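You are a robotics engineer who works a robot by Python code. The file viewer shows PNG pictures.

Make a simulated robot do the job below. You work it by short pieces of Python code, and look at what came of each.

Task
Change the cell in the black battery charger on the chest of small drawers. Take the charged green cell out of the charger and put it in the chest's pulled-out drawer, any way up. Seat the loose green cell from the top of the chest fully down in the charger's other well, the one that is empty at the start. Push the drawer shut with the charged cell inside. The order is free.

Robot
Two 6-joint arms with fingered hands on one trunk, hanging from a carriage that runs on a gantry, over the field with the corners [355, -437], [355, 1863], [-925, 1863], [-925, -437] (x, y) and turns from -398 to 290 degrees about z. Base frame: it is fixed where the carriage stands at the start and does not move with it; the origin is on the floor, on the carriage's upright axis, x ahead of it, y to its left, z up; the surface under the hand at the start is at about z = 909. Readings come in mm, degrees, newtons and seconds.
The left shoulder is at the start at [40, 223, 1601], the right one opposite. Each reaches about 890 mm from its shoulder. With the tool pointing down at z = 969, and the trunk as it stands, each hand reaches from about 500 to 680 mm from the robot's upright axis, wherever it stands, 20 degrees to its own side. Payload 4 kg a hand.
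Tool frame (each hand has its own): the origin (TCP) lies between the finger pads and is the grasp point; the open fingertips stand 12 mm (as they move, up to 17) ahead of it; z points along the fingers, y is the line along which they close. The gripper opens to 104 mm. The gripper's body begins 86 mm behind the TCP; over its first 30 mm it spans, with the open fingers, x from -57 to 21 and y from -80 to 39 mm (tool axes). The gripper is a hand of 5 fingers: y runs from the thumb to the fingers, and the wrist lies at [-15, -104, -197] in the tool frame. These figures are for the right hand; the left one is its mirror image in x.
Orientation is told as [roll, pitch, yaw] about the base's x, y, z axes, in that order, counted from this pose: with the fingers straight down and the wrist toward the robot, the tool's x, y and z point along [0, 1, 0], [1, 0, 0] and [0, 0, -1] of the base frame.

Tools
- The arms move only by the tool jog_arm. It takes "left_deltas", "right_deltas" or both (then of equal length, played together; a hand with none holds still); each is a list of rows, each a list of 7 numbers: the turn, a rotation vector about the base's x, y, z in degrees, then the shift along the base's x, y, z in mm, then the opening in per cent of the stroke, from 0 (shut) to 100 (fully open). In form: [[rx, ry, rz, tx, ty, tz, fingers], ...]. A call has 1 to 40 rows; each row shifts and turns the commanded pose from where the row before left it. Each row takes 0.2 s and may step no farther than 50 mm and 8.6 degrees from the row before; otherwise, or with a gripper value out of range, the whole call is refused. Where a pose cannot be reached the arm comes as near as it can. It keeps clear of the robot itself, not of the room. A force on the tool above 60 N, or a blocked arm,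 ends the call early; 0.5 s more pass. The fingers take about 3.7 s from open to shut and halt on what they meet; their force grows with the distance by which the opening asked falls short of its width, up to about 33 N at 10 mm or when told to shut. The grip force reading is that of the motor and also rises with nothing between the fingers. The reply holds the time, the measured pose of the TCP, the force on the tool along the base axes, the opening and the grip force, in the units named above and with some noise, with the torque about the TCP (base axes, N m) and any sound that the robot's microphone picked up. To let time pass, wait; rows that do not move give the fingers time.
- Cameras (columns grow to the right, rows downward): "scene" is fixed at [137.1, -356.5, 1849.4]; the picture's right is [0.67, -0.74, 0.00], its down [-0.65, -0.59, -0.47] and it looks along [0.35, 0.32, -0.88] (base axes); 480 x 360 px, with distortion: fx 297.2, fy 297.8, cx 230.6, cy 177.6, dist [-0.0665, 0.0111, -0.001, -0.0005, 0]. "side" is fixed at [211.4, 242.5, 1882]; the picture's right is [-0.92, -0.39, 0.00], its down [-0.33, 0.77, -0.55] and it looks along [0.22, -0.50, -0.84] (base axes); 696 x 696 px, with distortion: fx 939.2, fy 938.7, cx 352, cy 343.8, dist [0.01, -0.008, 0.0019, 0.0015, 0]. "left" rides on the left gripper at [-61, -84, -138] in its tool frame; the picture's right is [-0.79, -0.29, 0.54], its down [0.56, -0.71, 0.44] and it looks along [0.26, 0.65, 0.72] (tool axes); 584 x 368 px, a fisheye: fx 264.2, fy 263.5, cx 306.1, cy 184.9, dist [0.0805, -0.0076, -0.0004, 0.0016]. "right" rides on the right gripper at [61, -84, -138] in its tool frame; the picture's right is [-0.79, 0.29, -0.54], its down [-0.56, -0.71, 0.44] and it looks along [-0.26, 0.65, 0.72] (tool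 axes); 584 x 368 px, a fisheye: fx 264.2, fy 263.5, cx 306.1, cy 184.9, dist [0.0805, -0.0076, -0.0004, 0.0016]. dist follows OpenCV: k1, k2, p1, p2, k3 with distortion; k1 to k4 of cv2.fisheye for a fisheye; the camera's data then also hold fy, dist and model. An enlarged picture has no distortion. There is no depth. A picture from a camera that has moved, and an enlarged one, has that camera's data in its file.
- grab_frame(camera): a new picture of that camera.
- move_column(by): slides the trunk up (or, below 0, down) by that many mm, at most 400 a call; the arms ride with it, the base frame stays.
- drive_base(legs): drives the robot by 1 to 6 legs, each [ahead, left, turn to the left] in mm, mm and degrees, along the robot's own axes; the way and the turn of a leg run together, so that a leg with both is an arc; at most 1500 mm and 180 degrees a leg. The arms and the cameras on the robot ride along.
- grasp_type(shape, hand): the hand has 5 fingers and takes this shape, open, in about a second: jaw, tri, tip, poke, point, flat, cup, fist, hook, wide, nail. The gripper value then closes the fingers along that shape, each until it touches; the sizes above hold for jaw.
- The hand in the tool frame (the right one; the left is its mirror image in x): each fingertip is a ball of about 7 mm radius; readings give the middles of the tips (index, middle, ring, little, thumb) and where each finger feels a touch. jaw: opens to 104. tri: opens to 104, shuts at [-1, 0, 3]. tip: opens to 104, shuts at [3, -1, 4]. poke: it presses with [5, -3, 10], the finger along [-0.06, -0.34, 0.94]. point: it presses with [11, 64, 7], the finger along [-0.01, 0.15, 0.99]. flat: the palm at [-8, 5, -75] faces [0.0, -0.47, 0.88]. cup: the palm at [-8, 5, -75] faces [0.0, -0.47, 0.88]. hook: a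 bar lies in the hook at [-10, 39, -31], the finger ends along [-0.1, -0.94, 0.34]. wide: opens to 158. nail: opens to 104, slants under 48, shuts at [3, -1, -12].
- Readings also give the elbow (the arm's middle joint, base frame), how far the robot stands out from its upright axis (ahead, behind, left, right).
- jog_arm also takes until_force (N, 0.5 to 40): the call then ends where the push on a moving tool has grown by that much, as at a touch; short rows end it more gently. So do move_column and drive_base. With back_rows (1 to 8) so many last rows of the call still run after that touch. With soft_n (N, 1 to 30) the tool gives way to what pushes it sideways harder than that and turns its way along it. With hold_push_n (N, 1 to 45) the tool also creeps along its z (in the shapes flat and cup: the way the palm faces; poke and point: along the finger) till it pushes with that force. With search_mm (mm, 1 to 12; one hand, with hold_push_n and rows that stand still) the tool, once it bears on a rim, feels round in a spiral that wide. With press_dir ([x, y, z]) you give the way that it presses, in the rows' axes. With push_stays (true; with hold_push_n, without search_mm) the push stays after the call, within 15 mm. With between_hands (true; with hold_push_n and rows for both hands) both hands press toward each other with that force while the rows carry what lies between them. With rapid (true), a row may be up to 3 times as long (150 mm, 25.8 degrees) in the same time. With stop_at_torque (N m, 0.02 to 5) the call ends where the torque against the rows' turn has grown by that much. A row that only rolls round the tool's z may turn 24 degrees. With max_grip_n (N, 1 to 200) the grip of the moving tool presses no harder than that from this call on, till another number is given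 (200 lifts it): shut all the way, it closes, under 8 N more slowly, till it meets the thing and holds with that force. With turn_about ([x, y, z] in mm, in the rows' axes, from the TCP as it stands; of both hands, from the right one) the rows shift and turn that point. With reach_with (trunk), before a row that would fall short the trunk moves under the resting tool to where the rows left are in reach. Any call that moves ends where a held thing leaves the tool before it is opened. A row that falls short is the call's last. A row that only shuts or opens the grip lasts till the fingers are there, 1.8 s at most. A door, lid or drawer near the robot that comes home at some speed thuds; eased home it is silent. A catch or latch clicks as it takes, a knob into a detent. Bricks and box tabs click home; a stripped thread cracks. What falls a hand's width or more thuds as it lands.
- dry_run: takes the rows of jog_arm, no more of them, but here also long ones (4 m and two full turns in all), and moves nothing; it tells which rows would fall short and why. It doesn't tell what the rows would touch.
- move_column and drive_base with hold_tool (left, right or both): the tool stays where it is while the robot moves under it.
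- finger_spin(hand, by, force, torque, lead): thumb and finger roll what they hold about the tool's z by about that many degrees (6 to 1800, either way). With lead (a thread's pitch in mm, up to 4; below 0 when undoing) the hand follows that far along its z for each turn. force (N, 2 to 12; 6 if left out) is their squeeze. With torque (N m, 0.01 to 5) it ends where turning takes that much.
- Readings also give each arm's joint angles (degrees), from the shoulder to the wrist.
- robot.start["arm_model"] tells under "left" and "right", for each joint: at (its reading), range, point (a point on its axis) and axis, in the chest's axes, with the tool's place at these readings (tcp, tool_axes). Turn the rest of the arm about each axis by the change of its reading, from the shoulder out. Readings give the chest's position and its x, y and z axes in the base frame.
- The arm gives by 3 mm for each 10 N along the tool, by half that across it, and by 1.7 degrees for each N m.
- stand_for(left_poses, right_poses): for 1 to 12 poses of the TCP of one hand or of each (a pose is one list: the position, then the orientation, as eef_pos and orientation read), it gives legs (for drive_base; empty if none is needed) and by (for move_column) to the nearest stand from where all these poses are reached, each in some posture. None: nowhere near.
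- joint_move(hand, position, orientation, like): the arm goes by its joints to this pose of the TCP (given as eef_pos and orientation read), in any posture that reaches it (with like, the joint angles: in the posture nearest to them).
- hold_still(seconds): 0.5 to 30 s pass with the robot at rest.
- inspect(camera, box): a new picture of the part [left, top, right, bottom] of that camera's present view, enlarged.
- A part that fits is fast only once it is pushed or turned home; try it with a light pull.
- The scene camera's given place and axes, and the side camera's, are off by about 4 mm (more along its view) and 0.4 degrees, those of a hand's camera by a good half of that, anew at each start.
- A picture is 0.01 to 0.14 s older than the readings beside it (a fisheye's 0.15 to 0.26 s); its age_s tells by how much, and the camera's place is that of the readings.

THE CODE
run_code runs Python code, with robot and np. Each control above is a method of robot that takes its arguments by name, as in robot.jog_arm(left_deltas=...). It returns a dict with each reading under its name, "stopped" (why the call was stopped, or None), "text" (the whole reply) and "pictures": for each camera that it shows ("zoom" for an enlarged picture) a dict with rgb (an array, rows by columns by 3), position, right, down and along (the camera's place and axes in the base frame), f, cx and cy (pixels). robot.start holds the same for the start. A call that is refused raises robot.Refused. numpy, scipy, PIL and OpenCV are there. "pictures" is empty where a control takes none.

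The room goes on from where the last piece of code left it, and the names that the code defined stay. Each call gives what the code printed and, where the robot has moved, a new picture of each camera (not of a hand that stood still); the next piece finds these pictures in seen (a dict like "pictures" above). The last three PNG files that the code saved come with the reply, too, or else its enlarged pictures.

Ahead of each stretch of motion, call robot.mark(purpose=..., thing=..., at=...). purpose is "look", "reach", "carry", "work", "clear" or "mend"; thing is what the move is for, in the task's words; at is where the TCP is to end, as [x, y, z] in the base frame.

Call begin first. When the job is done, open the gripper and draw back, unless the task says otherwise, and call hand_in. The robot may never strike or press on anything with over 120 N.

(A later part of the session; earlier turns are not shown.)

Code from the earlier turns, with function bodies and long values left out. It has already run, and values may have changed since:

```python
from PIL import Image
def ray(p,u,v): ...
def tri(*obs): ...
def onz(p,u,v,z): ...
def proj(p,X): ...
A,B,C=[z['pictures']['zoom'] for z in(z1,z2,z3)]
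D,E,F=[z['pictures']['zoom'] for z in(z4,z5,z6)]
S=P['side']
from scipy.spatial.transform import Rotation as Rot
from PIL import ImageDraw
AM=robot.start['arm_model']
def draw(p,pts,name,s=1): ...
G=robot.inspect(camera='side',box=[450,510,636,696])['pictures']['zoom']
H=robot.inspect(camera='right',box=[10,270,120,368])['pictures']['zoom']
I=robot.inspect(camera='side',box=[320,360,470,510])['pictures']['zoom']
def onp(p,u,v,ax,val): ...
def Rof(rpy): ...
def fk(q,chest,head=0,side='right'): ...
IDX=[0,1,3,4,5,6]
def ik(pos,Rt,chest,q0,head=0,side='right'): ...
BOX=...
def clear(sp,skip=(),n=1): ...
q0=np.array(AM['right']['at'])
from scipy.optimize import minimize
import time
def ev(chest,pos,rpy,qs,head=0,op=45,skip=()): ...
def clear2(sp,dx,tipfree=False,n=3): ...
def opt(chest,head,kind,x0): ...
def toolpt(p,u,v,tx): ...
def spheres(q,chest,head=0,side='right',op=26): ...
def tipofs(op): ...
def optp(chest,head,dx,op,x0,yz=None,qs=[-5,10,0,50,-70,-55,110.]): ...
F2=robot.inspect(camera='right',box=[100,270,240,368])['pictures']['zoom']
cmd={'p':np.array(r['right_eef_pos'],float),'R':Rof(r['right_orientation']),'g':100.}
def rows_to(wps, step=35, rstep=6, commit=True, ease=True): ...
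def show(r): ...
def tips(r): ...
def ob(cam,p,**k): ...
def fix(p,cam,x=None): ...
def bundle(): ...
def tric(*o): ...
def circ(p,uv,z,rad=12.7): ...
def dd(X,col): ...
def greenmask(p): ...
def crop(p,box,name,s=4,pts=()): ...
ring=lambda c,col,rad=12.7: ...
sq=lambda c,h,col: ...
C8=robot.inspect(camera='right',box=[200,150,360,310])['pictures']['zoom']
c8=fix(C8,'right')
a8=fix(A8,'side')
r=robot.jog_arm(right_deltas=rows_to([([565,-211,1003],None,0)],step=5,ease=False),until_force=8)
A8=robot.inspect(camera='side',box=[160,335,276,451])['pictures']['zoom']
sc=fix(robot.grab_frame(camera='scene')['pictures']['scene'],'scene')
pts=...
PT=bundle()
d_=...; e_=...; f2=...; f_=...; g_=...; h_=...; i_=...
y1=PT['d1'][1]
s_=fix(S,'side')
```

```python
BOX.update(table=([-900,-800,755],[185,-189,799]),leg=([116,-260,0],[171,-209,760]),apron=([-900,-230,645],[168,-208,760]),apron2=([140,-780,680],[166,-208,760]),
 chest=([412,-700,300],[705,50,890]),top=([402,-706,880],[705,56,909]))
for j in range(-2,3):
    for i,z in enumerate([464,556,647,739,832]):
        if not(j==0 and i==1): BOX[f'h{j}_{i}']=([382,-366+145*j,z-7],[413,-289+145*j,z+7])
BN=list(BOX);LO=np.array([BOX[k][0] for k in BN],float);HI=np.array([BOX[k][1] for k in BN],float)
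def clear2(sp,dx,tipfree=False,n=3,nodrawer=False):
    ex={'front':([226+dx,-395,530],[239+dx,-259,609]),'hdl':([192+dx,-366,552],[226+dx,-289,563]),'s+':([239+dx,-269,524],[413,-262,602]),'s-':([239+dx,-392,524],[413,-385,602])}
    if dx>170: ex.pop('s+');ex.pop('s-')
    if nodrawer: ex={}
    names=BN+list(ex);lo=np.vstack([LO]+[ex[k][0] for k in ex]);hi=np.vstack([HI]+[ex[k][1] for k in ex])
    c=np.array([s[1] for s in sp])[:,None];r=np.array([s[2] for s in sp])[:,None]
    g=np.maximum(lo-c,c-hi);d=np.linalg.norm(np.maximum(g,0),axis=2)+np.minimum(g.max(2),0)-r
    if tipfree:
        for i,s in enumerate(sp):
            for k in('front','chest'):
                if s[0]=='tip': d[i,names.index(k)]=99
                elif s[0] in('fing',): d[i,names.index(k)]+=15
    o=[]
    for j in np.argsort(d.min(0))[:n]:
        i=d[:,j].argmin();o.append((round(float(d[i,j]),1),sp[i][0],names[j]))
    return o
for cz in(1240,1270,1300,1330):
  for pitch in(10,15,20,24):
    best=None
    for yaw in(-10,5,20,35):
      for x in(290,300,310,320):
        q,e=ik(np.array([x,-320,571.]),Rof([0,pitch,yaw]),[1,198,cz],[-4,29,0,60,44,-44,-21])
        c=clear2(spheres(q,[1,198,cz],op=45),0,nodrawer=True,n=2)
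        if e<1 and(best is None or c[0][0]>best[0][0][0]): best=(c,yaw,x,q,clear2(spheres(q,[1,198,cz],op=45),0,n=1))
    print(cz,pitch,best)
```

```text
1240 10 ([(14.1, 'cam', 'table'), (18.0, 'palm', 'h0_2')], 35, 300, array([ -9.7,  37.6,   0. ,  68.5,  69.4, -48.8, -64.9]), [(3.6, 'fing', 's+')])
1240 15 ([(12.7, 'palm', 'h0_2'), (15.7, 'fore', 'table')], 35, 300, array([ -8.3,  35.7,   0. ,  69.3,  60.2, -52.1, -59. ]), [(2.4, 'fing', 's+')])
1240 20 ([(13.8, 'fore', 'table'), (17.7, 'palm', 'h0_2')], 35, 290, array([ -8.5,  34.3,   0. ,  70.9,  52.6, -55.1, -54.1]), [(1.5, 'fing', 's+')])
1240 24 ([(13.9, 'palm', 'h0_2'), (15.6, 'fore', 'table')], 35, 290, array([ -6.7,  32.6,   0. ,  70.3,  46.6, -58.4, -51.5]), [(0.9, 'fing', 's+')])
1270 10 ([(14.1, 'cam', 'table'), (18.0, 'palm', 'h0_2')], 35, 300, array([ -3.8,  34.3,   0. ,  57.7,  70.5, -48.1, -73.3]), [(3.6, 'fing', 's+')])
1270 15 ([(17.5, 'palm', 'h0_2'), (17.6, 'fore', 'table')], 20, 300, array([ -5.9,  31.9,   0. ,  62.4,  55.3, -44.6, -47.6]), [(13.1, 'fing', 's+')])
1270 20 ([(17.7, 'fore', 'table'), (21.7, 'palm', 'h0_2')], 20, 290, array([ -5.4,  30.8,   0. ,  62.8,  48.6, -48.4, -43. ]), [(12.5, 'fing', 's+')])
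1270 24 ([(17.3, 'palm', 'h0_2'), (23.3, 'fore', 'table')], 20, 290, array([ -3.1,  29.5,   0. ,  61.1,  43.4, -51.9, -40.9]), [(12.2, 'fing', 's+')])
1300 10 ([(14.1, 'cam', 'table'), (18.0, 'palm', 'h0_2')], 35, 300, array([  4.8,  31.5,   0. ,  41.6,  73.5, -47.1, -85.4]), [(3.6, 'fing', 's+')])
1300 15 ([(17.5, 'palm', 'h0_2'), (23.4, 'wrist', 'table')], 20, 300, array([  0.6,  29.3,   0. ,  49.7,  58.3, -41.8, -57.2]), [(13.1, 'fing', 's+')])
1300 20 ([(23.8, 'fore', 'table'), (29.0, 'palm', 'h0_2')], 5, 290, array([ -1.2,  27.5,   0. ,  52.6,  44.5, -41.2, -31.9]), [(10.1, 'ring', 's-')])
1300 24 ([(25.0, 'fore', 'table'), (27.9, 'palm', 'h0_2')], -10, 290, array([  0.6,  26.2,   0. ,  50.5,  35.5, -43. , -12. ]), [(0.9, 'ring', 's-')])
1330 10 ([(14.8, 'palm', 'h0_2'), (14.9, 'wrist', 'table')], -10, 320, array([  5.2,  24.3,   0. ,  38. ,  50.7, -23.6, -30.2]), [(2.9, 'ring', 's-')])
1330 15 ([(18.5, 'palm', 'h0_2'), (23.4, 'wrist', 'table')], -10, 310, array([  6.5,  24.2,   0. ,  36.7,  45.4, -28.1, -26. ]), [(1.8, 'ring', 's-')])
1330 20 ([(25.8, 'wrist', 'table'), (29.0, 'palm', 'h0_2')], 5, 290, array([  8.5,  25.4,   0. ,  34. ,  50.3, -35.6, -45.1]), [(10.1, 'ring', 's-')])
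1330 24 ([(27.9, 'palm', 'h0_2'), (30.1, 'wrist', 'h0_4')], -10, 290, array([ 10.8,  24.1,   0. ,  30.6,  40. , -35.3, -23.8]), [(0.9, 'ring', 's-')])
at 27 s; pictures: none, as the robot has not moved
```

```python
mR=AM['right'];JP=np.array(mR['point'])[IDX];JA=np.array(mR['axis'])[IDX];JA/=np.linalg.norm(JA,axis=1)[:,None];JQ=np.array(mR['at'])[IDX];JR=np.array(mR['range'])[IDX]
def skew(a): return np.array([[0,-a[2],a[1]],[a[2],0,-a[0]],[-a[1],a[0],0]])
JK=[skew(a) for a in JA];JK2=[k@k for k in JK];I3=np.eye(3);TC=np.array(mR['tcp']);TA=np.array(mR['tool_axes']).T
def ffk(x,chest):
    Rm=I3;t=np.array(chest,float);pts=np.empty((6,3));ax=np.empty((6,3));th=np.radians(x-JQ);s=np.sin(th);c=1-np.cos(th)
    for i in range(6):
        pts[i]=Rm@JP[i]+t;ax[i]=Rm@JA[i];Rm=Rm@(I3+s[i]*JK[i]+c[i]*JK2[i]);t=pts[i]-Rm@JP[i]
    return Rm@TC+t,Rm@TA,pts,ax
def fik(pos,Rt,chest,x):
    x=x.copy()
    for it in range(12):
        p,Rm,pts,ax=ffk(x,chest);dR=Rt@Rm.T
        e=np.array([*(pos-p),100*(dR[2,1]-dR[1,2]),100*(dR[0,2]-dR[2,0]),100*(dR[1,0]-dR[0,1])]);n=np.sqrt(e@e)
        if n<.3: break
        d=p-pts;J=np.vstack([ax[:,1]*d[:,2]-ax[:,2]*d[:,1],ax[:,2]*d[:,0]-ax[:,0]*d[:,2],ax[:,0]*d[:,1]-ax[:,1]*d[:,0],200*ax.T])
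        dx=np.degrees(np.linalg.solve(J.T@J+25*np.eye(6),J.T@e));x=np.clip(x+dx*min(1,20/np.abs(dx).max()),JR[:,0],JR[:,1])
    return x,n,(p,Rm,pts,ax)
_hc={}
def handsp(op):
    op=round(op/5)*5
    if op not in _hc:
        p,Rm,_,_=fk(q0,[0,0,0]);sp=spheres(q0,[0,0,0],op=op)[29:]
        nm=[s[0] for s in sp];nm[-4:]=['th']*4
        _hc[op]=(nm,(np.array([s[1] for s in sp])-p)@Rm,np.array([s[2] for s in sp]))
    return _hc[op]
AN=['upper']*6+['elbow']*4+['fore']*8+['wrist']*4+['wrist2']*3+['neck']*4;AR=np.array([58]*6+[55]*4+[38]*8+[50]*4+[46]*3+[44]*4)
LS={k:np.linspace(0,1,k)[:,None] for k in(3,4,6,8)}
NM=AN+handsp(50)[0];ISTIP=np.array([n=='tip' for n in NM]);ISF=np.array([n in('fing','tip','th','ring') for n in NM]);ON=BN+['front','hdl','s+','s-']
def fclear(F,op,dx,push):
    p,Rm,pts,ax=F;w=pts[4];fa=ax[3]*np.sign(ax[3]@(w-pts[3]));fe=pts[3]+fa*(fa@(w-pts[3]));_,hp,hr=handsp(op)
    seg=lambda a,b,k:a+(b-a)*LS[k]
    c=np.vstack([seg(pts[1],pts[2],6),seg(pts[2],pts[3]+fa*25,4),seg(pts[3],fe,8),seg(w,fe,4),seg(fe,fe-fa*35,3),seg(w,w+ax[5]*65,4),p+hp@Rm.T])[:,None];r=np.r_[AR,hr][:,None]
    lo=np.vstack([LO,[[226+dx,-395,530],[192+dx,-366,552],[239+dx,-269,524],[239+dx,-392,524]]]);hi=np.vstack([HI,[[239+dx,-259,609],[226+dx,-289,563],[450,-262,602],[450,-385,602]]])
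    g=np.maximum(lo-c,c-hi);d=np.sqrt((np.maximum(g,0)**2).sum(2))+np.minimum(g.max(2),0)-r
    d[ISF,-4:]+=8
    if push: d[ISTIP,-4]=99;d[ISTIP,-2:]=99;d[ISTIP,ON.index('chest')]=99;d[ISF,ON.index('chest')]+=8
    return d
def interp(a,b,u): return a[0]+u*(b[0]-a[0]),Rot.from_rotvec(u*Rot.from_matrix(b[1]@a[1].T).as_rotvec()).as_matrix()@a[1]
def ang(a,b): return np.degrees(np.arccos(np.clip((np.trace(a@b.T)-1)/2,-1,1)))
CH=[1,198,1260]
def pushcost(v,op,verbose=False,xs=np.array([-5,10,58,-35,-75,85.])):
    y=np.clip(v[6],-380,-274);z=np.clip(v[7],572,594);a=(np.array([219,y,z]),Rof(v[:3]));b=(np.array([406,y,z]),Rof(v[3:6]));x=xs;pen=0;ds=[]
    for u in(-.055,0,.25,.5,.75,.9,1):
        tp,Rt=interp(a,b,max(u,0));tp=tp+[min(u,0)*187,0,0];x,e,Fk=fik(tp-Rt@tipofs(op),Rt,CH,x);d=fclear(Fk,op,187*max(u,0),True);ds.append(d.min())
        pen+=3*e*(e>.5)+max(0,27-x[2])+max(0,15-abs(x[4]))+max(0,x[5]-158)+max(0,abs(x[4])-105)
        if verbose: i,j=np.unravel_index(d.argmin(),d.shape);print(u,Fk[0],x,round(e,1),round(d.min(),1),NM[i],ON[j])
    return 3*np.log(np.exp(-np.array(ds)/3).sum())+pen+.05*ang(a[1],b[1])
def nm(f,x0,st,n=400):
    x0=np.array(x0,float);return minimize(f,x0,method='Nelder-Mead',options=dict(maxfev=n,adaptive=True,initial_simplex=np.vstack([x0,x0+np.diag(st)])))
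t=time.time();SOL={}
for op in(50,75,100):
    s=nm(lambda v:pushcost(v,op),[-42,5,-75,-5,-33,-48,-280,590],[8,8,8,8,8,8,-8,-8]);s=nm(lambda v:pushcost(v,op),s.x,[5,5,5,5,5,5,-5,-5])
    SOL[op]=s.x;print(op,s.x);pushcost(s.x,op,True)
print(time.time()-t)
```

```text
50 [ -38.    -8.2  -87.3    4.8  -34.   -53.5 -273.4  589.9]
-0.055 [ 201.7 -241.5  593.4] [ -3.2   4.3  55.9 -41.6 -90.6  90.1] 0.3 8.2 ring leg
0 [ 212.2 -241.5  593.3] [ -1.4   4.2  54.  -41.8 -90.5  90.1] 0.2 8.9 fing front
0.25 [ 251.9 -243.6  589.7] [ -6.    3.1  59.1 -51.7 -77.5  94.5] 0.2 12.7 fing front
0.5 [ 293.4 -247.1  585.1] [ -8.9   3.8  58.4 -63.6 -62.7 104.7] 0.2 15.7 fing front
0.75 [ 336.6 -251.7  579.6] [ -8.9   6.8  51.3 -82.  -49.4 125. ] 0.0 17.4 fing front
0.9 [ 363.6 -254.9  576.2] [ -6.7   9.6  43.7 -98.5 -44.7 143.5] 0.0 10.7 fing h0_2
1 [ 382.1 -257.1  574. ] [  -3.7   11.6   36.6 -111.7  -44.2  158. ] 0.1 5.3 fing h0_2
75 [ -39.9   -0.4  -84.8    0.6  -35.3  -47.5 -273.3  595.4]
-0.055 [ 199.7 -230.   601.9] [ -5.4   4.7  63.4 -36.4 -92.3  80.3] 0.2 9.8 ring leg
0 [ 210.  -230.1  602. ] [ -3.7   4.7  61.6 -36.6 -92.2  80.2] 0.2 10.8 fing front
0.25 [ 246.6 -232.7  595.9] [ -8.6   3.   65.8 -47.5 -77.6  85.2] 0.2 14.7 fing front
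0.5 [ 285.9 -237.5  588.1] [-11.6   3.5  63.5 -61.  -61.2  97. ] 0.0 17.4 fing front
0.75 [ 328.1 -244.2  579.5] [-11.3   6.8  54.2 -82.7 -47.4 120.8] 0.0 19.0 fing front
0.9 [ 355.  -248.8  574.1] [  -8.5    9.9   44.8 -101.8  -43.8  142.1] 0.0 14.0 fing h0_2
1 [ 373.7 -252.   570.7] [  -4.7   11.9   36.2 -116.4  -44.8  158. ] 0.2 7.8 fing h0_2
100 [ -37.8   -1.1  -93.1    7.9  -29.8  -53.6 -272.5  594.8]
-0.055 [ 206.5 -216.6  600.9] [ -2.8   4.4  61.8 -32.7 -96.1  86.8] 0.3 10.8 ring leg
0 [ 216.8 -216.6  600.9] [ -1.1   4.3  59.9 -32.8 -96.   86.8] 0.2 11.2 fing front
0.25 [ 250.2 -218.3  595.4] [ -7.1   2.3  66.5 -43.3 -81.5  89.5] 0.3 14.9 fing front
0.5 [ 286.2 -223.   587.5] [-11.4   2.4  66.3 -55.3 -63.8  98.3] 0.3 17.0 fing front
0.75 [ 325.4 -230.1  577.7] [-12.4   5.5  58.3 -74.7 -46.9 119.2] 0.0 19.4 fing front
0.9 [ 350.8 -235.3  571.4] [-10.6   8.9  49.7 -94.  -40.5 140.7] 0.0 17.8 fing h1_2
1 [ 368.6 -238.9  567.3] [  -7.7   11.4   42.2 -109.9  -39.6  158. ] 0.2 12.5 fing h0_2
10.13293743133545
at 27 s; pictures: none, as the robot has not moved
```

```python
rng=np.random.default_rng(0)
def single(v,op,mode,verbose=False):
    y=np.clip(v[3],-385,-274);z=np.clip(v[4],572 if mode=='p0' else 545,596)
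    if mode=='h1': y=np.clip(v[3],-350,-303);z=558
    Rt=Rof(v[:3]);tp=np.array([{'p0':211,'p1':406,'h1':374}[mode],y,z])
    x,e,Fk=fik(tp-Rt@tipofs(op),Rt,CH,single.x)
    if e<.5: single.x=x
    d=fclear(Fk,op,0 if mode=='p0' else 187,True)
    d[[n=='fing' for n in NM],-4]+=10
    if mode=='h1': d[ISTIP,-3]=99
    if verbose:
        o=[(round(d[:,j].min()),NM[d[:,j].argmin()],ON[j]) for j in np.argsort(d.min(0))[:4]];print('  ',mode,v[:3],tp,x,round(e,1),o)
    return -min(d.min(),35)+3*e*(e>.5)+max(0,27-x[2])+max(0,15-abs(x[4]))+max(0,abs(x[5])-158)+max(0,abs(x[4])-105)
t=time.time()
for cz in(1230,1260,1300):
  CH=[1,198,cz]
  for op in(50,100):
    print(cz,op)
    for mode,inits,xs in(('p0',[[-35,-8,-70,-310,594],[-40,0,-90,-280,594],[-30,20,-50,-300,594]],[-5,10,58,-35,-75,85.]),('p1',[[0,-33,-50,-276,570],[-20,-20,-20,-276,570]],[-5,10,45,-100,-45,140.]),('h1',[[0,-15,-50,-310,570],[0,5,10,-330,570],[-20,0,-20,-310,570]],[-5,15,50,-40,-35,80.])):
        bs=[]
        for x0 in inits:
            single.x=np.array(xs if x0[2]<0 else [-5,30,60,55,-44,-47.]);s=nm(lambda v:single(v,op,mode),x0,[10,10,12,-12,-8],300);bs.append((s.fun,s.x,single.x))
        b=min(bs,key=lambda a:a[0]);single.x=b[2];single(b[1],op,mode,True)
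print(time.time()-t)
```

```text
1230 50
   p0 [-42.7   8.3 -85.7] [ 211.  -284.9  596. ] [ -5.8  10.9  72.6 -24.3 -99.8  68.9] 0.1 [(18, 'ring', 'leg'), (18, 'fing', 'front'), (18, 'wrist', 'h1_3'), (24, 'ring', 'apron2')]
   p1 [ 10.5 -35.5 -64.1] [ 406.  -293.8  578.8] [  -3.1   11.2   38.1 -104.6  -48.2  157.8] 0.1 [(13, 'fing', 'chest'), (13, 'fing', 'h0_2'), (13, 'tip', 'hdl'), (15, 'palm', 'h1_2')]
   h1 [  8.3 -33.9 -70.3] [ 374. -303.  558.] [ -1.4   9.5  32.5 -99.2 -52.5 157.1] 0.0 [(32, 'fing', 'hdl'), (32, 'cam', 'h1_2'), (32, 'elbow', 'table'), (35, 'fing', 'h0_2')]
1230 100
   p0 [-44.9  13.5 -84.4] [ 211.  -286.7  596. ] [  -6.2    9.9   76.   -22.4 -103.2   63.6] 0.1 [(19, 'ring', 'leg'), (19, 'fing', 'front'), (20, 'wrist', 'h1_4'), (20, 'wrist', 'h1_3')]
   p1 [  8.  -34.  -53.7] [ 406.  -274.   584.4] [  -8.9   11.2   44.3 -111.5  -43.3  158.2] 0.1 [(19, 'fing', 'chest'), (19, 'tip', 'hdl'), (19, 'fing', 'h1_2'), (20, 'wrist', 'leg')]
   h1 [ 25.4 -13.9 -81.1] [ 374. -303.  558.] [-10.6   9.9  52.1 -79.2 -38.  156.3] 0.0 [(32, 'fing', 'hdl'), (32, 'th', 'h1_1'), (32, 'elbow', 'table'), (34, 'cam', 'h1_2')]
1260 50
   p0 [-40.7   4.3 -85. ] [ 211.  -325.8  596. ] [ -3.3  13.1  61.2 -25.4 -89.8  74.1] 0.2 [(20, 'th', 'leg'), (20, 'th', 'front'), (20, 'elbow', 'table'), (21, 'ring', 'apron2')]
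   p1 [ 12.4 -26.3 -63.6] [ 406.  -285.1  577.9] [  -3.2   11.8   37.9 -100.8  -39.   158. ] 0.2 [(11, 'th', 'h1_1'), (11, 'tip', 'hdl'), (11, 'fing', 'chest'), (13, 'fing', 'h0_2')]
   h1 [-11.6 -28.6 -53.5] [ 374. -303.  558.] [  1.8   9.8  27.  -98.1 -48.3 139.8] 0.0 [(29, 'fing', 'h0_2'), (29, 'elbow', 'table'), (29, 'palm', 'h1_2'), (30, 'fing', 'hdl')]
1260 100
   p0 [-44.9  12.1 -85.3] [ 211.  -281.2  596. ] [ -3.6   8.   67.  -24.6 -98.   67.6] 0.2 [(19, 'fing', 'front'), (19, 'ring', 'leg'), (19, 'wrist', 'h1_3'), (20, 'wrist', 'h1_4')]
   p1 [ 22.5 -14.  -65.4] [ 406.  -274.   586.2] [-11.4  12.2  52.8 -87.8 -27.4 154.5] 0.1 [(16, 'fing', 'h0_2'), (16, 'fing', 'h1_2'), (17, 'elbow', 'table'), (17, 'tip', 'hdl')]
   h1 [ 20.6  -9.5 -79.2] [ 374. -303.  558.] [ -7.7   9.9  47.6 -72.6 -34.6 148.9] 0.1 [(31, 'th', 'h1_1'), (32, 'fing', 'hdl'), (32, 'elbow', 'table'), (32, 'cam', 'h1_2')]
1300 50
   p0 [-39.8   5.9 -85.9] [ 211.  -329.5  596. ] [  1.7  12.8  47.5 -24.6 -81.   77.2] 0.2 [(20, 'fing', 'front'), (20, 'ring', 'apron2'), (21, 'th', 'leg'), (25, 'fore', 'table')]
   p1 [ 10.4 -16.6 -65. ] [ 406.  -287.5  573.5] [  3.2  12.   27.  -96.  -31.7 157.1] 0.1 [(7, 'tip', 'hdl'), (7, 'fing', 'chest'), (8, 'fore', 'table'), (8, 'fing', 'h0_2')]
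   h1 [ 12.4  -8.7 -78.7] [ 374. -303.  558.] [  2.9  10.9  29.  -73.7 -33.  148. ] 0.1 [(19, 'cam', 'h1_2'), (20, 'cam', 'h1_3'), (20, 'palm', 'h0_2'), (20, 'fore', 'table')]
1300 100
   p0 [-43.3  11.3 -87. ] [ 211.  -317.5  595.7] [  1.8  10.9  51.4 -21.6 -87.3  72.2] 0.2 [(20, 'ring', 'leg'), (20, 'wrist', 'h1_4'), (20, 'wrist', 'h1_3'), (20, 'fing', 'front')]
   p1 [ 11.9 -16.5 -64.4] [ 406.  -293.9  580.6] [ -0.2  11.3  31.4 -96.9 -31.8 157.9] 0.1 [(14, 'fing', 'h0_2'), (14, 'fing', 'chest'), (14, 'tip', 'hdl'), (14, 'palm', 'h1_2')]
   h1 [  0.7 -14.9 -62.6] [ 374. -303.  558.] [  1.4   9.9  27.  -88.2 -35.1 143.8] 0.0 [(29, 'fing', 'hdl'), (29, 'cam', 'h1_2'), (29, 'wrist2', 'table'), (30, 'wrist', 'leg')]
7.0435874462127686
at 27 s; pictures: none, as the robot has not moved
```

```python
CH=[1,198,1260]
PL=(np.array([299,-320,571.]),Rof([0,16,18]));R_p0=Rof([-44,11,-85]);T_p0=np.array([211,-279,594.])
def pathc(keys,ops,x,n=5,verbose=False,dx=0,push=False,chest=None):
    ds=[];pen=0;ln=0
    for k in range(len(keys)-1):
        a,b=keys[k],keys[k+1];ln+=np.linalg.norm(b[0]-a[0])+2.5*ang(a[1],b[1])
        for u in np.linspace(0,1,n+1)[1:]:
            p,Rt=interp(a,b,u);op=ops[k]+u*(ops[k+1]-ops[k]);x,e,Fk=fik(p,Rt,chest or CH,x);d=fclear(Fk,op,dx,push);ds.append(d.min())
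            pen+=3*e*(e>.5)+max(0,27-x[2])+max(0,15-abs(x[4]))+max(0,x[5]-160)+max(0,abs(x[4])-106)
            if verbose: i,j=np.unravel_index(d.argmin(),d.shape);print(k,round(u,2),Fk[0],x,round(e,1),round(d.min(),1),NM[i],ON[j])
    return np.array(ds),pen,ln,x
def tkeys(v):
    P0=T_p0-R_p0@tipofs(100)
    return [PL,(PL[0]+[0,0,60],PL[1]),(v[:3],Rof(v[3:6])),(v[6:9],Rof(v[9:12])),(P0+[8,5,30],R_p0),(P0,R_p0)],[50,55,80,100,100,100]
XP=np.array([-6,32,64,55,-45,-47.])
def tcost(v):
    ds,pen,ln,_=pathc(*tkeys(v),XP);ds=np.minimum(ds[5:20],30);return 3*np.log(np.exp(-ds/3).sum())+pen+.03*ln
t=time.time()
for x0 in([290,-260,700,-10,20,-25,250,-220,680,-30,15,-65],[290,-240,660,-20,20,-25,250,-200,660,-35,15,-65]):
    s=nm(tcost,x0,[15,20,20,8,8,10]*2,900);print(s.fun,s.x)
    if 'TS' not in globals() or s.fun<TS.fun: TS=s
pathc(*tkeys(TS.x),XP,n=4,verbose=True);print(time.time()-t)
print('carry');
_,_,_,xc=pathc([(np.array([565,-211,1003.]),Rof([0,0,0])),(np.array([380,-290,1015.]),Rof([0,10,12])),(np.array([299,-320,990.]),PL[1])],[25]*3,np.array([19.3,15.2,58.2,21.8,-42.2,-11.9]),n=3,verbose=True,chest=[1,198,1600])
for dz in range(0,-341,-34):
    Fk=ffk(xc,[1,198,1600+dz]);d=fclear(Fk,25,0,False);print(dz,Fk[0],[(round(d[:,j].min()),NM[d[:,j].argmin()],ON[j]) for j in np.argsort(d.min(0))[:2]])
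```

```text
9.7222499881955 [ 256.2 -266.5  653.6  -11.4   22.    -8.9  255.7 -266.1  653.6  -24.7   20.5  -37.4]
9.720050455276642 [ 254.9 -265.6  653.9  -12.4   22.4  -10.9  254.9 -265.6  653.9  -24.8   20.9  -37.4]
0 0.25 [ 299. -320.  586.] [-10.2  34.   70.8  51.9 -46.7 -37.9] 0.0 18.3 palm h0_2
0 0.5 [ 299. -320.  601.] [-12.4  35.7  75.1  51.6 -47.7 -34.7] 0.0 22.3 palm h0_2
0 0.75 [ 299. -320.  616.] [-14.5  37.5  79.1  51.6 -48.4 -31.6] 0.0 18.1 fing h0_2
0 1.0 [ 299. -320.  631.] [-16.6  39.5  82.9  51.8 -49.  -28.5] 0.0 17.9 fing h0_2
1 0.25 [ 288.  -306.3  636.8] [-20.3  37.5  88.9  40.  -49.9 -14.2] 0.1 26.9 fing h0_2
1 0.5 [ 276.9 -292.7  642.5] [-22.8  34.8  93.5  29.  -52.8  -2.1] 0.1 25.2 tip s+
1 0.75 [ 265.9 -279.1  648.2] [-24.3  31.5  97.1  19.3 -57.3   7.6] 0.1 26.0 tip s+
1 1.0 [ 254.9 -265.6  653.9] [-25.   27.8  99.9  10.7 -62.6  15.2] 0.0 25.4 neck table
2 0.25 [ 254.9 -265.6  653.9] [-23.4  25.1  98.9   5.  -65.9  20. ] 0.0 24.1 wrist2 table
2 0.5 [ 254.9 -265.6  653.9] [-21.6  22.6  97.5  -0.4 -69.3  24.6] 0.0 25.7 wrist2 table
2 0.75 [ 254.9 -265.6  653.9] [-19.7  20.3  95.8  -5.3 -72.5  28.9] 0.0 29.4 tip s+
2 1.0 [ 254.9 -265.6  653.9] [-17.7  18.3  93.7  -9.8 -75.8  33.2] 0.0 32.0 th leg
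3 0.25 [ 243.6 -254.3  651.3] [-14.6  14.   89.9 -17.1 -82.8  40.9] 0.1 28.3 th leg
3 0.5 [ 232.4 -242.9  648.6] [-11.5  10.9  85.3 -22.4 -89.6  48.9] 0.0 26.9 tip s+
3 0.75 [ 221.1 -231.6  645.9] [ -8.3   8.7  79.9 -25.5 -96.3  57.4] 0.0 14.0 tip front
3 1.0 [ 209.9 -220.2  643.2] [  -5.1    7.4   74.2  -26.2 -102.6   66.3] 0.0 4.8 wrist h1_4
4 0.25 [ 207.8 -221.5  635.7] [  -4.9    7.4   72.6  -26.  -101.3   67. ] 0.1 8.8 wrist h1_4
4 0.5 [ 205.8 -222.7  628.2] [ -4.7   7.4  70.8 -25.9 -99.9  67.6] 0.1 8.3 tip front
4 0.75 [ 203.8 -224.   620.7] [ -4.4   7.4  69.  -25.8 -98.5  68.3] 0.1 3.8 tip front
4 1.0 [ 201.8 -225.2  613.2] [ -4.1   7.4  67.1 -25.8 -97.1  68.9] 0.1 1.9 tip front
24.72089910507202
carry
0 0.33 [ 503.3 -237.3 1007. ] [  9.   21.4  71.9  28.9 -49.1 -13.9] 0.0 85.8 tip top
0 0.67 [ 441.6 -263.8 1011.1] [ -0.4  28.6  81.   36.5 -52.2 -15.5] 0.2 88.8 tip top
0 1.0 [ 379.9 -290.1 1015.1] [-10.   36.8  87.6  44.8 -51.9 -16.8] 0.2 91.8 tip top
1 0.33 [ 353.  -300.  1006.7] [-13.2  38.8  87.8  47.4 -51.2 -19.2] 0.0 87.1 tip top
1 0.67 [ 326.  -310.   998.3] [-16.2  40.7  87.7  49.9 -50.3 -21.9] 0.0 90.9 tip top
1 1.0 [ 299. -320.  990.] [-19.1  42.3  87.3  52.3 -49.4 -24.8] 0.0 102.3 tip top
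0 [ 299. -320.  990.] [(102, 'tip', 'top'), (123, 'tip', 'chest')]
-34 [ 299. -320.  956.] [(77, 'fing', 'top'), (98, 'fing', 'chest')]
-68 [ 299. -320.  922.] [(54, 'fing', 'top'), (73, 'fing', 'chest')]
-102 [ 299. -320.  888.] [(44, 'fing', 'top'), (57, 'fing', 'chest')]
-136 [ 299. -320.  854.] [(40, 'fing', 'h0_4'), (40, 'palm', 'top')]
-170 [ 299. -320.  820.] [(24, 'fing', 'h0_4'), (38, 'palm', 'top')]
-204 [ 299. -320.  786.] [(22, 'palm', 'h0_4'), (42, 'palm', 'top')]
-238 [ 299. -320.  752.] [(18, 'palm', 'h0_4'), (34, 'fing', 'h0_3')]
-272 [ 299. -320.  718.] [(24, 'fing', 'h0_3'), (31, 'palm', 'h0_4')]
-306 [ 299. -320.  684.] [(19, 'palm', 'h0_3'), (48, 'palm', 'chest')]
-340 [ 299. -320.  650.] [(19, 'palm', 'h0_3'), (28, 'fing', 'h0_2')]
at 27 s; pictures: none, as the robot has not moved
```

```python
robot.mark(purpose='carry',thing='charged green cell',at=[299,-320,571])
rows=rows_to([([520,-232,1015],[0,2,3],0),([380,-290,1015],[0,10,12],0),([296,-320,995],[0,16,18],0)],step=28)
n=len(rows);w=np.ones(n);w[0]=w[-1]=.5;w/=w.sum()
lrows=[[0,0,0,-35*a,0,205*a,100] for a in w]
print(robot.dry_run(left_deltas=lrows,right_deltas=rows)['text'])
r=robot.jog_arm(left_deltas=lrows,right_deltas=rows);show(r);print(r['left_eef_pos'],r['left_elbow'])
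```

```text
every row is in reach
left fingertips at the last pose, as now bent (base frame): [[615.0, 612.0, 1381.0], [616.0, 633.0, 1380.0], [616.0, 654.0, 1384.0], [612.0, 678.0, 1402.0], [498.0, 623.0, 1382.0]]
right fingertips at the last pose, as now bent (base frame): [[308.0, -308.0, 987.0], [313.0, -325.0, 986.0], [318.0, -341.0, 1059.0], [321.0, -356.0, 1064.0], [280.0, -325.0, 997.0]]
stopped: None
time_s: 29.9
right_eef_pos: [296.7, -318.9, 992.9]
right_orientation: [0.2, 16.0, 17.8]
right_wrist_force: [0.5, -0.1, -0.4]
right_ft_torque: [0.01, -0.01, 0.01]
right_grip_width: 19.9
right_finger_force: 18.0
right_shape: tri
right_fingertips: [[7.4, 16.2, 3.0], [-10.3, 15.1, 3.1], [-26.6, -4.3, -66.3], [-42.7, -7.2, -71.1], [1.3, -16.9, 1.9]]
right_touch: [[4.9, 11.8, 3.1], [-8.0, 11.4, 2.9], -, -, [0.4, -11.3, 3.7]]
right_joint angles: [-19.7, 42.9, 0.0, 88.1, 52.6, -49.4, -24.0]
right_elbow: [-17.0, -261.6, 1354.7]
left joints allow a turn about the tool's z of: [70.0, -80.0]
right joints allow a turn about the tool's z of: [190.0, -90.0]
trunk travel left (down, up): [-774.0, 26.0]
chest position: [0.9, 197.9, 1600.6]
[558.7, 622.8, 1384.6] [212.9, 612.6, 1370.3]
at 30 s; pictures: scene, right, left, side
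```

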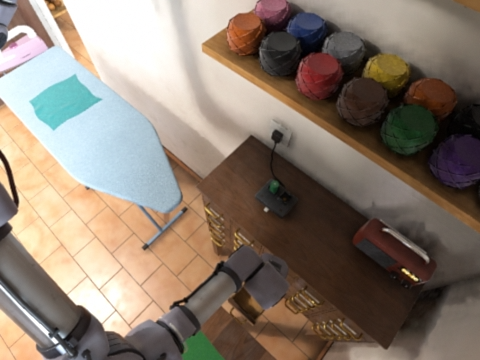

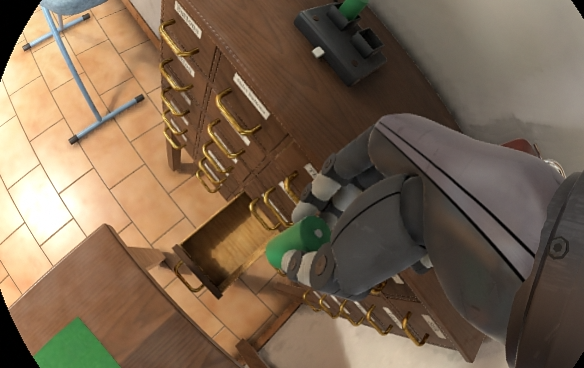

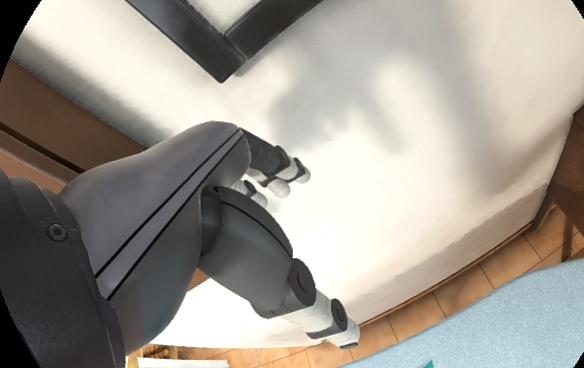

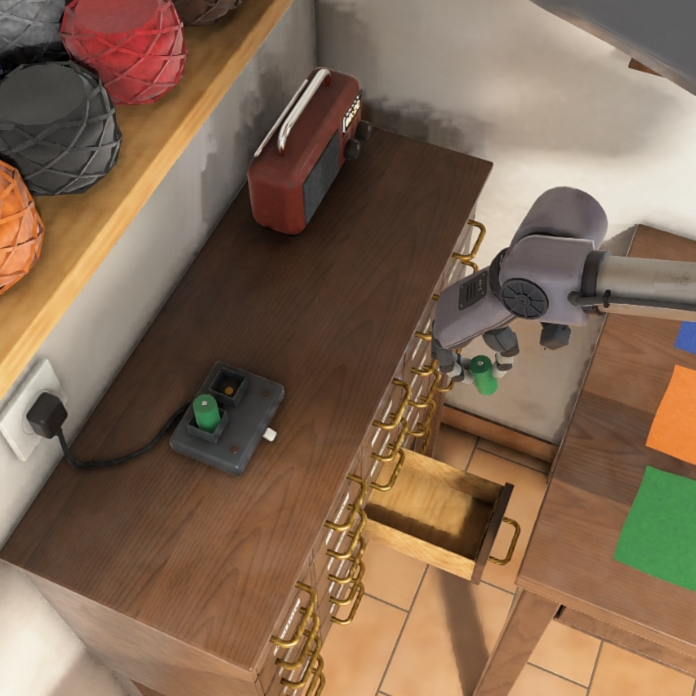

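```python
def overlay(p,name,r=None,boxes=(),s=1,op=20):
    im=Image.fromarray(p['rgb']).resize((p['rgb'].shape[1]*s,p['rgb'].shape[0]*s),Image.BICUBIC);d=ImageDraw.Draw(im)
    if r is not None:
        q,e=ik(np.array(r['right_eef_pos']),Rof(r['right_orientation']),r['chest position'],r['right_joint angles'])
        for n,c,rad in spheres(q,r['chest position'],op=op):
            dep=(c-p['position'])@p['along']
            if dep<100: continue
            u,v=(proj(p,c)+.5)*s;k=p['f']*rad/dep*s;d.ellipse([u-k,v-k,u+k,v+k],outline='cyan')
    for lo,hi in boxes:
        for ax in range(3):
            for a in(0,1):
                for b in(0,1):
                    pts=[]
                    for t in np.linspace(0,1,30):
                        X=np.zeros(3);X[ax]=lo[ax]+t*(hi[ax]-lo[ax]);X[(ax+1)%3]=(lo,hi)[a][(ax+1)%3];X[(ax+2)%3]=(lo,hi)[b][(ax+2)%3]
                        if (X-p['position'])@p['along']>10: pts.append(tuple((proj(p,X)+.5)*s))
                    if len(pts)>1: d.line(pts,fill='red')
    im.save(name)
A9=fix(robot.inspect(camera='side',box=[410,160,696,446])['pictures']['zoom'],'side')
overlay(A9,'a.png',r)
h9=fix(robot.grab_frame(camera='right')['pictures']['right'],'right')
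overlay(h9,'b.png',None,[([0,-500,755],[185,-189,799]),BOX['leg'],([226,-395,530],[239,-259,609]),BOX['h0_2'],BOX['h1_2'],BOX['h1_3'],BOX['h1_4'],BOX['h2_4']],s=2)
B9=robot.inspect(camera='scene',box=[245,170,305,215])['pictures']['zoom'];Image.fromarray(B9['rgb']).save('c.png')
```

```text
at 30 s; pictures: a.png, b.png, c.png
```

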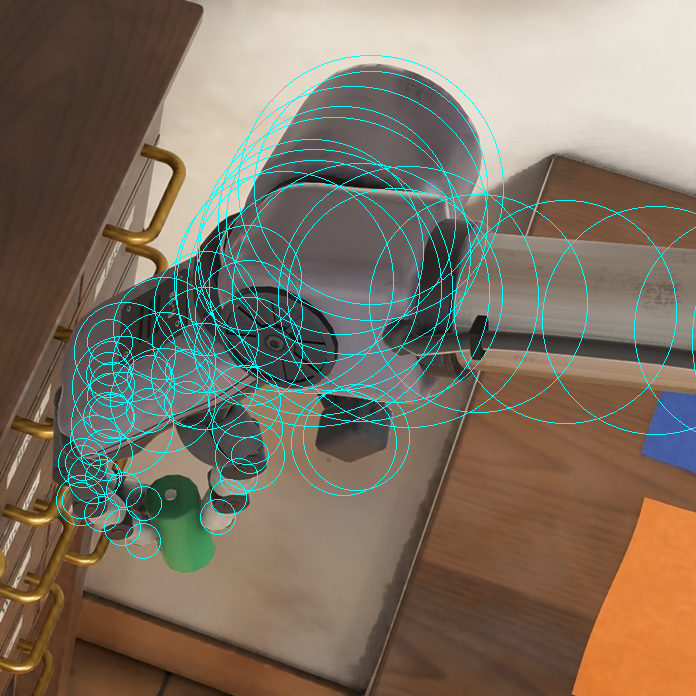

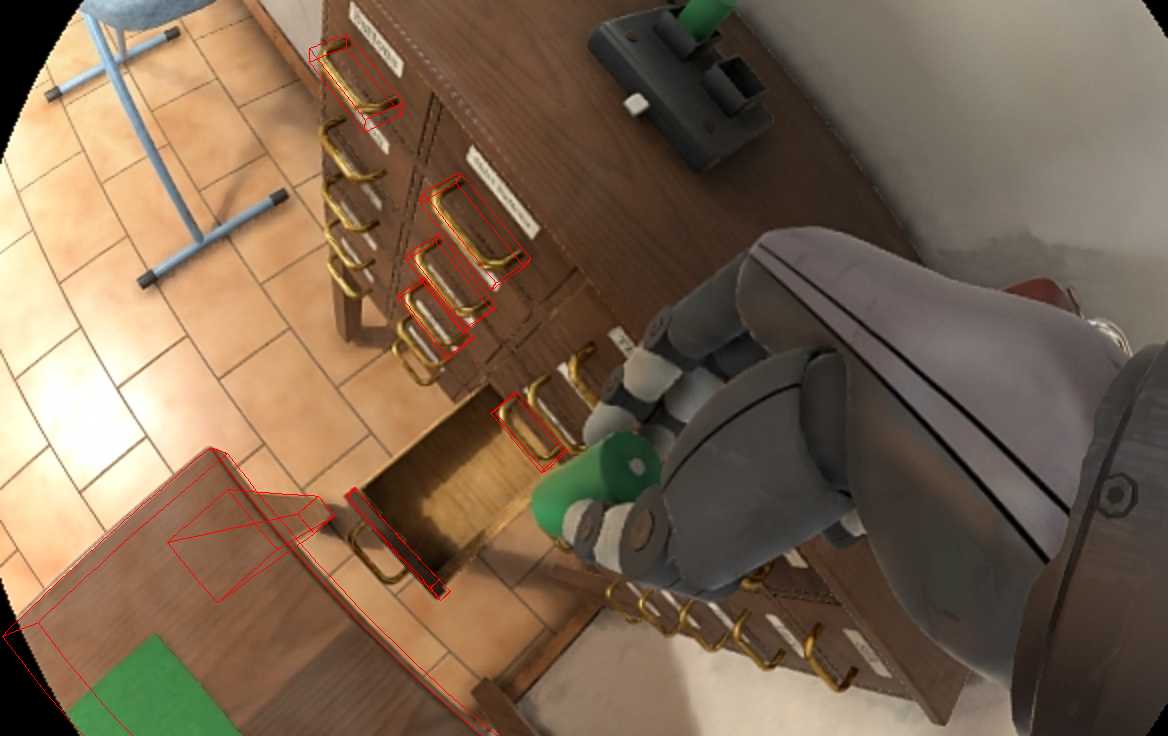

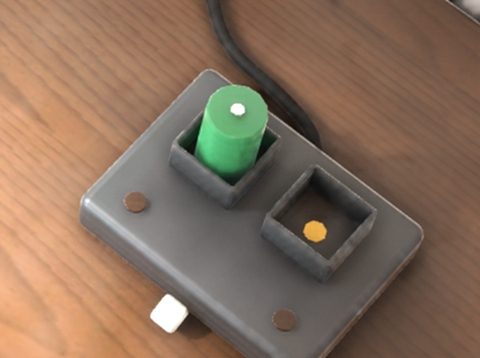

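```python
print('seated nub',tric(('scene',B9,237.5,109),('side',A8,265,409)),'charged was',tric(('scene',B,269,100.5),('side',A,246,210)))
robot.mark(purpose='carry',thing='charged green cell',at=[295,-320,571])
r=robot.move_column(by=-340);show(r);print(r['left_eef_pos'],r['left_elbow'])
cmd['p']=cmd['p']+[0,0,-340]
```

```text
seated nub (array([ 563.8, -164.6,  987. ]), [0.2, 0.2]) charged was (array([ 564.5, -213. ,  986.8]), [0.2, 0.2])
stopped: None
time_s: 34.6
right_eef_pos: [296.7, -320.0, 654.5]
right_orientation: [-0.2, 15.9, 17.7]
right_wrist_force: [-0.3, -0.1, -0.8]
right_ft_torque: [-0.02, 0.04, 0.01]
right_grip_width: 19.8
right_finger_force: 18.2
right_shape: tri
right_fingertips: [[7.4, 16.2, 3.0], [-10.3, 15.1, 3.1], [-26.6, -4.3, -66.3], [-42.7, -7.2, -71.1], [-0.4, -17.3, 1.8]]
right_touch: [[5.0, 12.2, 2.8], [-6.9, 11.1, 3.0], -, -, [-1.7, -11.5, 2.9]]
right_joint angles: [-20.0, 42.8, 0.0, 88.3, 52.0, -48.9, -23.7]
right_elbow: [-17.6, -258.9, 1012.6]
trunk travel left (down, up): [-434.0, 366.0]
chest position: [1.0, 197.4, 1260.7]
[557.5, 623.4, 1044.7] [211.3, 614.1, 1033.0]
at 35 s; pictures: scene, right, left, side
```

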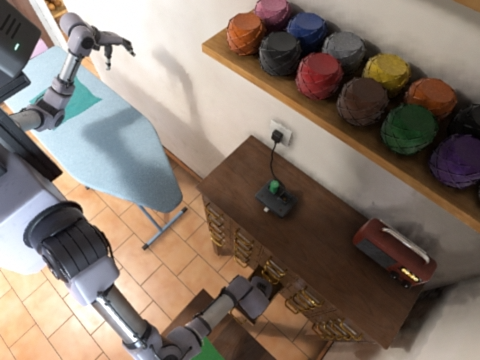

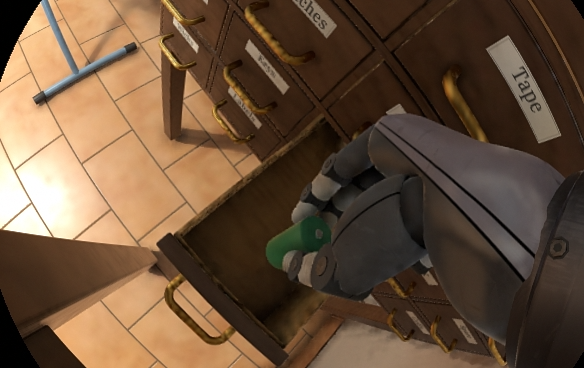

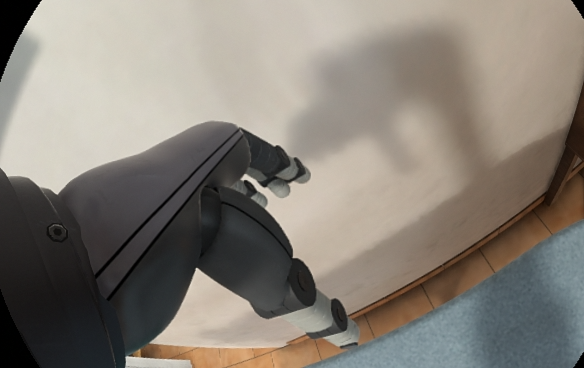

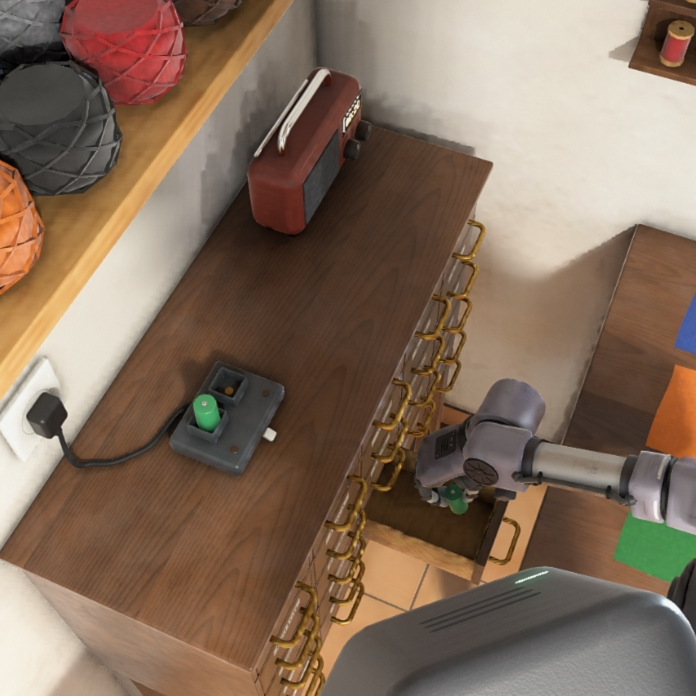

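```python
h10=fix(robot.grab_frame(camera='right')['pictures']['right'],'right')
hb=dict(h10);hb['rgb']=(255*(h10['rgb']/255.)**.6).astype(np.uint8)
overlay(hb,'a.png',None,[BOX['leg'],([226,-395,530],[239,-259,609]),([243,-386,533],[413,-268,601]),BOX['h1_1'],BOX['h1_2'],BOX['h1_3'],([192,-366,552],[226,-289,563])],s=2)
F10=robot.inspect(camera='right',box=[140,210,310,368])['pictures']['zoom'];Image.fromarray(F10['rgb']).save('b.png')
A10=fix(robot.inspect(camera='side',box=[350,360,620,630])['pictures']['zoom'],'side');Image.fromarray(A10['rgb']).save('c.png')
```

```text
at 35 s; pictures: a.png, b.png, c.png
```

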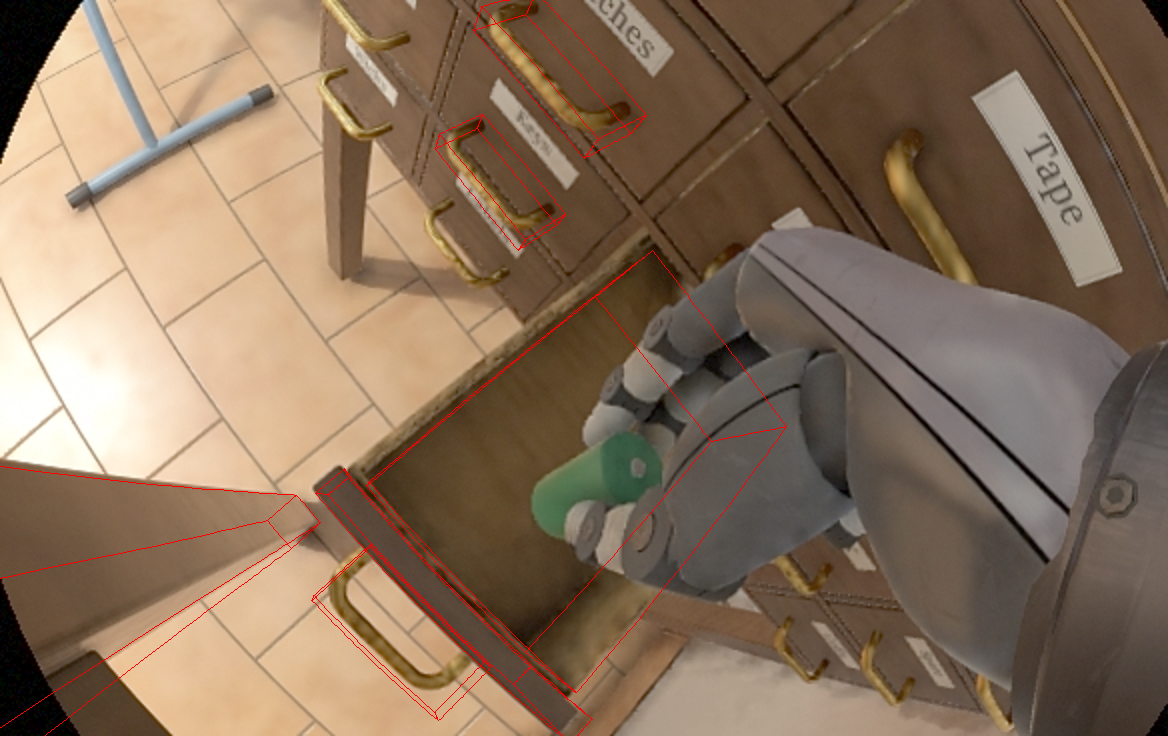

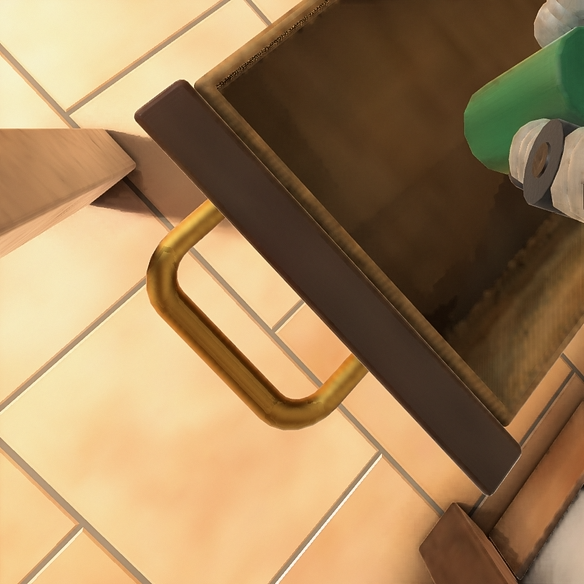

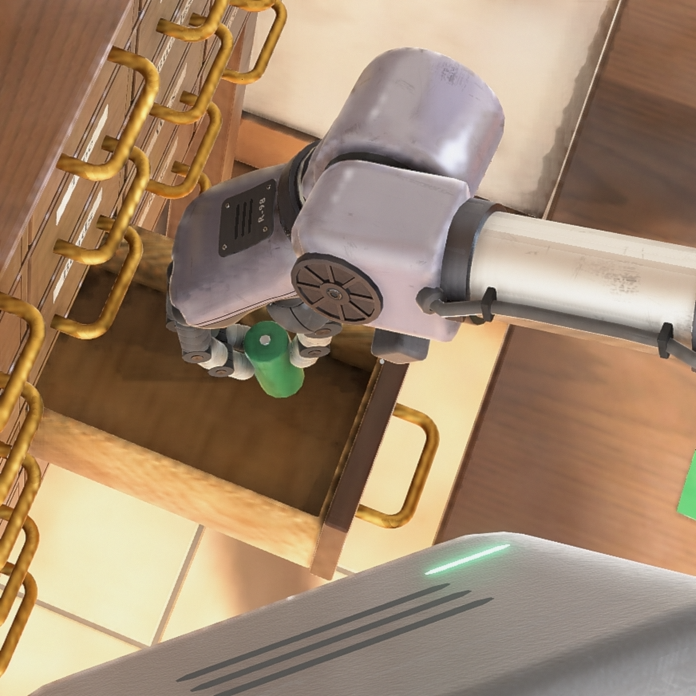

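```python
f10=fix(F10,'right')
for n,a,b,c in[('d1',(135,115),(502,508),(139,326)),('d2',(184,79),(474,499),(157,308)),('d3',(490,497),(605,225),(331,391)),('d4',(521,449),(577,217),(344,371))]:
    print(n,tri((f10,*a),(d_,*b),(f_,*c)),onz(f10,*a,606))
CH=list(r['chest position'])
x,e,Fk=fik(np.array(r['right_eef_pos']),Rof(r['right_orientation']),CH,np.array(r['right_joint angles'])[IDX])
def fframe(Fk):
    p,Rm,pts,ax=Fk;w=pts[4];fa=ax[3]*np.sign(ax[3]@(w-pts[3]));fe=pts[3]+fa*(fa@(w-pts[3]));o=(fe-w)/np.linalg.norm(fe-w);return fe,np.array([fa,o,np.cross(fa,o)])
fe,M=fframe(Fk);print(fe,M.round(2).tolist())
for z in(830,845,860,875): X=onz(A10,450,338,z);print(z,X,M@(X-fe))
for px in(296,300):
    x2,e,F2k=fik(np.array([px,-320,569.]),PL[1],CH,x);fe2,M2=fframe(F2k)
    cs=[fe2+M2.T@np.array([-48,40*np.cos(a),42*np.sin(a)]) for a in np.radians(np.arange(0,360,15))]
    print(px,fe2,min(cs,key=lambda c:c[0]),min(np.linalg.norm(np.maximum(c-[184,-189,798],0)) for c in cs))
```

```text
d1 (array([ 226.7, -258.7,  609.9]), [1.2, 0.4, 0.9]) [ 226.4 -257.3  606. ]
d2 (array([ 238.5, -258.7,  608.2]), [1.1, 0.2, 0.9]) [ 239.  -257.5  606. ]
d3 (array([ 225.8, -394.4,  603.9]), [2.2, 2.5, 0.4]) [ 225.2 -390.6  606. ]
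d4 (array([ 238.4, -393.4,  603.8]), [1.9, 2.2, 0.3]) [ 237.9 -389.9  606. ]
[ 261.4 -286.   881.6] [[0.93, -0.02, -0.36], [0.07, 0.99, 0.14], [0.36, -0.16, 0.92]]
830 [ 210.8 -280.9  830. ] [-28.5  -5.8 -66.3]
845 [ 210.9 -273.4  845. ] [-34.    3.7 -53.7]
860 [ 211. -266.  860.] [-39.4  13.1 -41. ]
875 [ 211.1 -258.5  875. ] [-44.9  22.6 -28.3]
296 [ 279.6 -292.2  802.3] [ 217.3 -296.   792.8] 33.26960176852799
300 [ 283.8 -292.3  802.4] [ 221.5 -295.8  792.7] 37.50954073994404
at 35 s; pictures: none, as the robot has not moved
```

```python
robot.mark(purpose='carry',thing='charged green cell',at=[300,-318,569])
rows=rows_to([([300,-318,588],[0,13,18],0)],step=16)
r=robot.jog_arm(right_deltas=rows);print(r['stopped'],r['right_eef_pos'],r['right_wrist_force'])
if r['stopped'] is None and np.linalg.norm(r['right_wrist_force'])<4:
    r=robot.jog_arm(right_deltas=[[0,0,0,0,0,-3,0]]*11,until_force=3.5)
show(r)
A11=robot.inspect(camera='side',box=[380,400,560,580])['pictures']['zoom']
C11=robot.inspect(camera='right',box=[200,160,380,340])['pictures']['zoom']
```

```text
None [301.1, -316.1, 585.3] [-0.3, 0.4, -1.0]
stopped: stopped in row 9 (right hand): the force on the tool changed by as much as was asked; the commanded pose now lies on the row's line, as far along as the tool got
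time_s: 38.6
right_eef_pos: [300.2, -317.4, 564.8]
right_orientation: [0.1, 13.0, 17.8]
right_wrist_force: [1.3, 0.4, -0.2]
right_ft_torque: [-0.01, -0.02, -0.01]
right_grip_width: 18.4
right_finger_force: 18.2
right_shape: tri
right_fingertips: [[7.0, 15.8, 3.5], [-10.3, 15.1, 3.1], [-26.6, -4.3, -66.3], [-42.7, -7.2, -71.1], [-1.3, -18.8, 2.9]]
right_touch: [[3.0, 11.5, 3.7], [-8.2, 10.6, 3.5], -, -, [-1.4, -12.1, 3.3]]
right_joint angles: [-7.4, 32.3, 0.0, 64.1, 56.6, -42.5, -45.4]
right_elbow: [33.3, -207.9, 968.7]
right joints allow a turn about the tool's z of: [140.0, -30.0]
trunk travel left (down, up): [-434.0, 366.0]
chest position: [1.1, 197.4, 1260.6]
stopped in row 9 (right hand): the force on the tool changed by as much as was asked; the commanded pose now lies on the row's line, as far along as the tool got
at 39 s; pictures: scene, right, side, 081_zoom.png, 082_zoom.png
```

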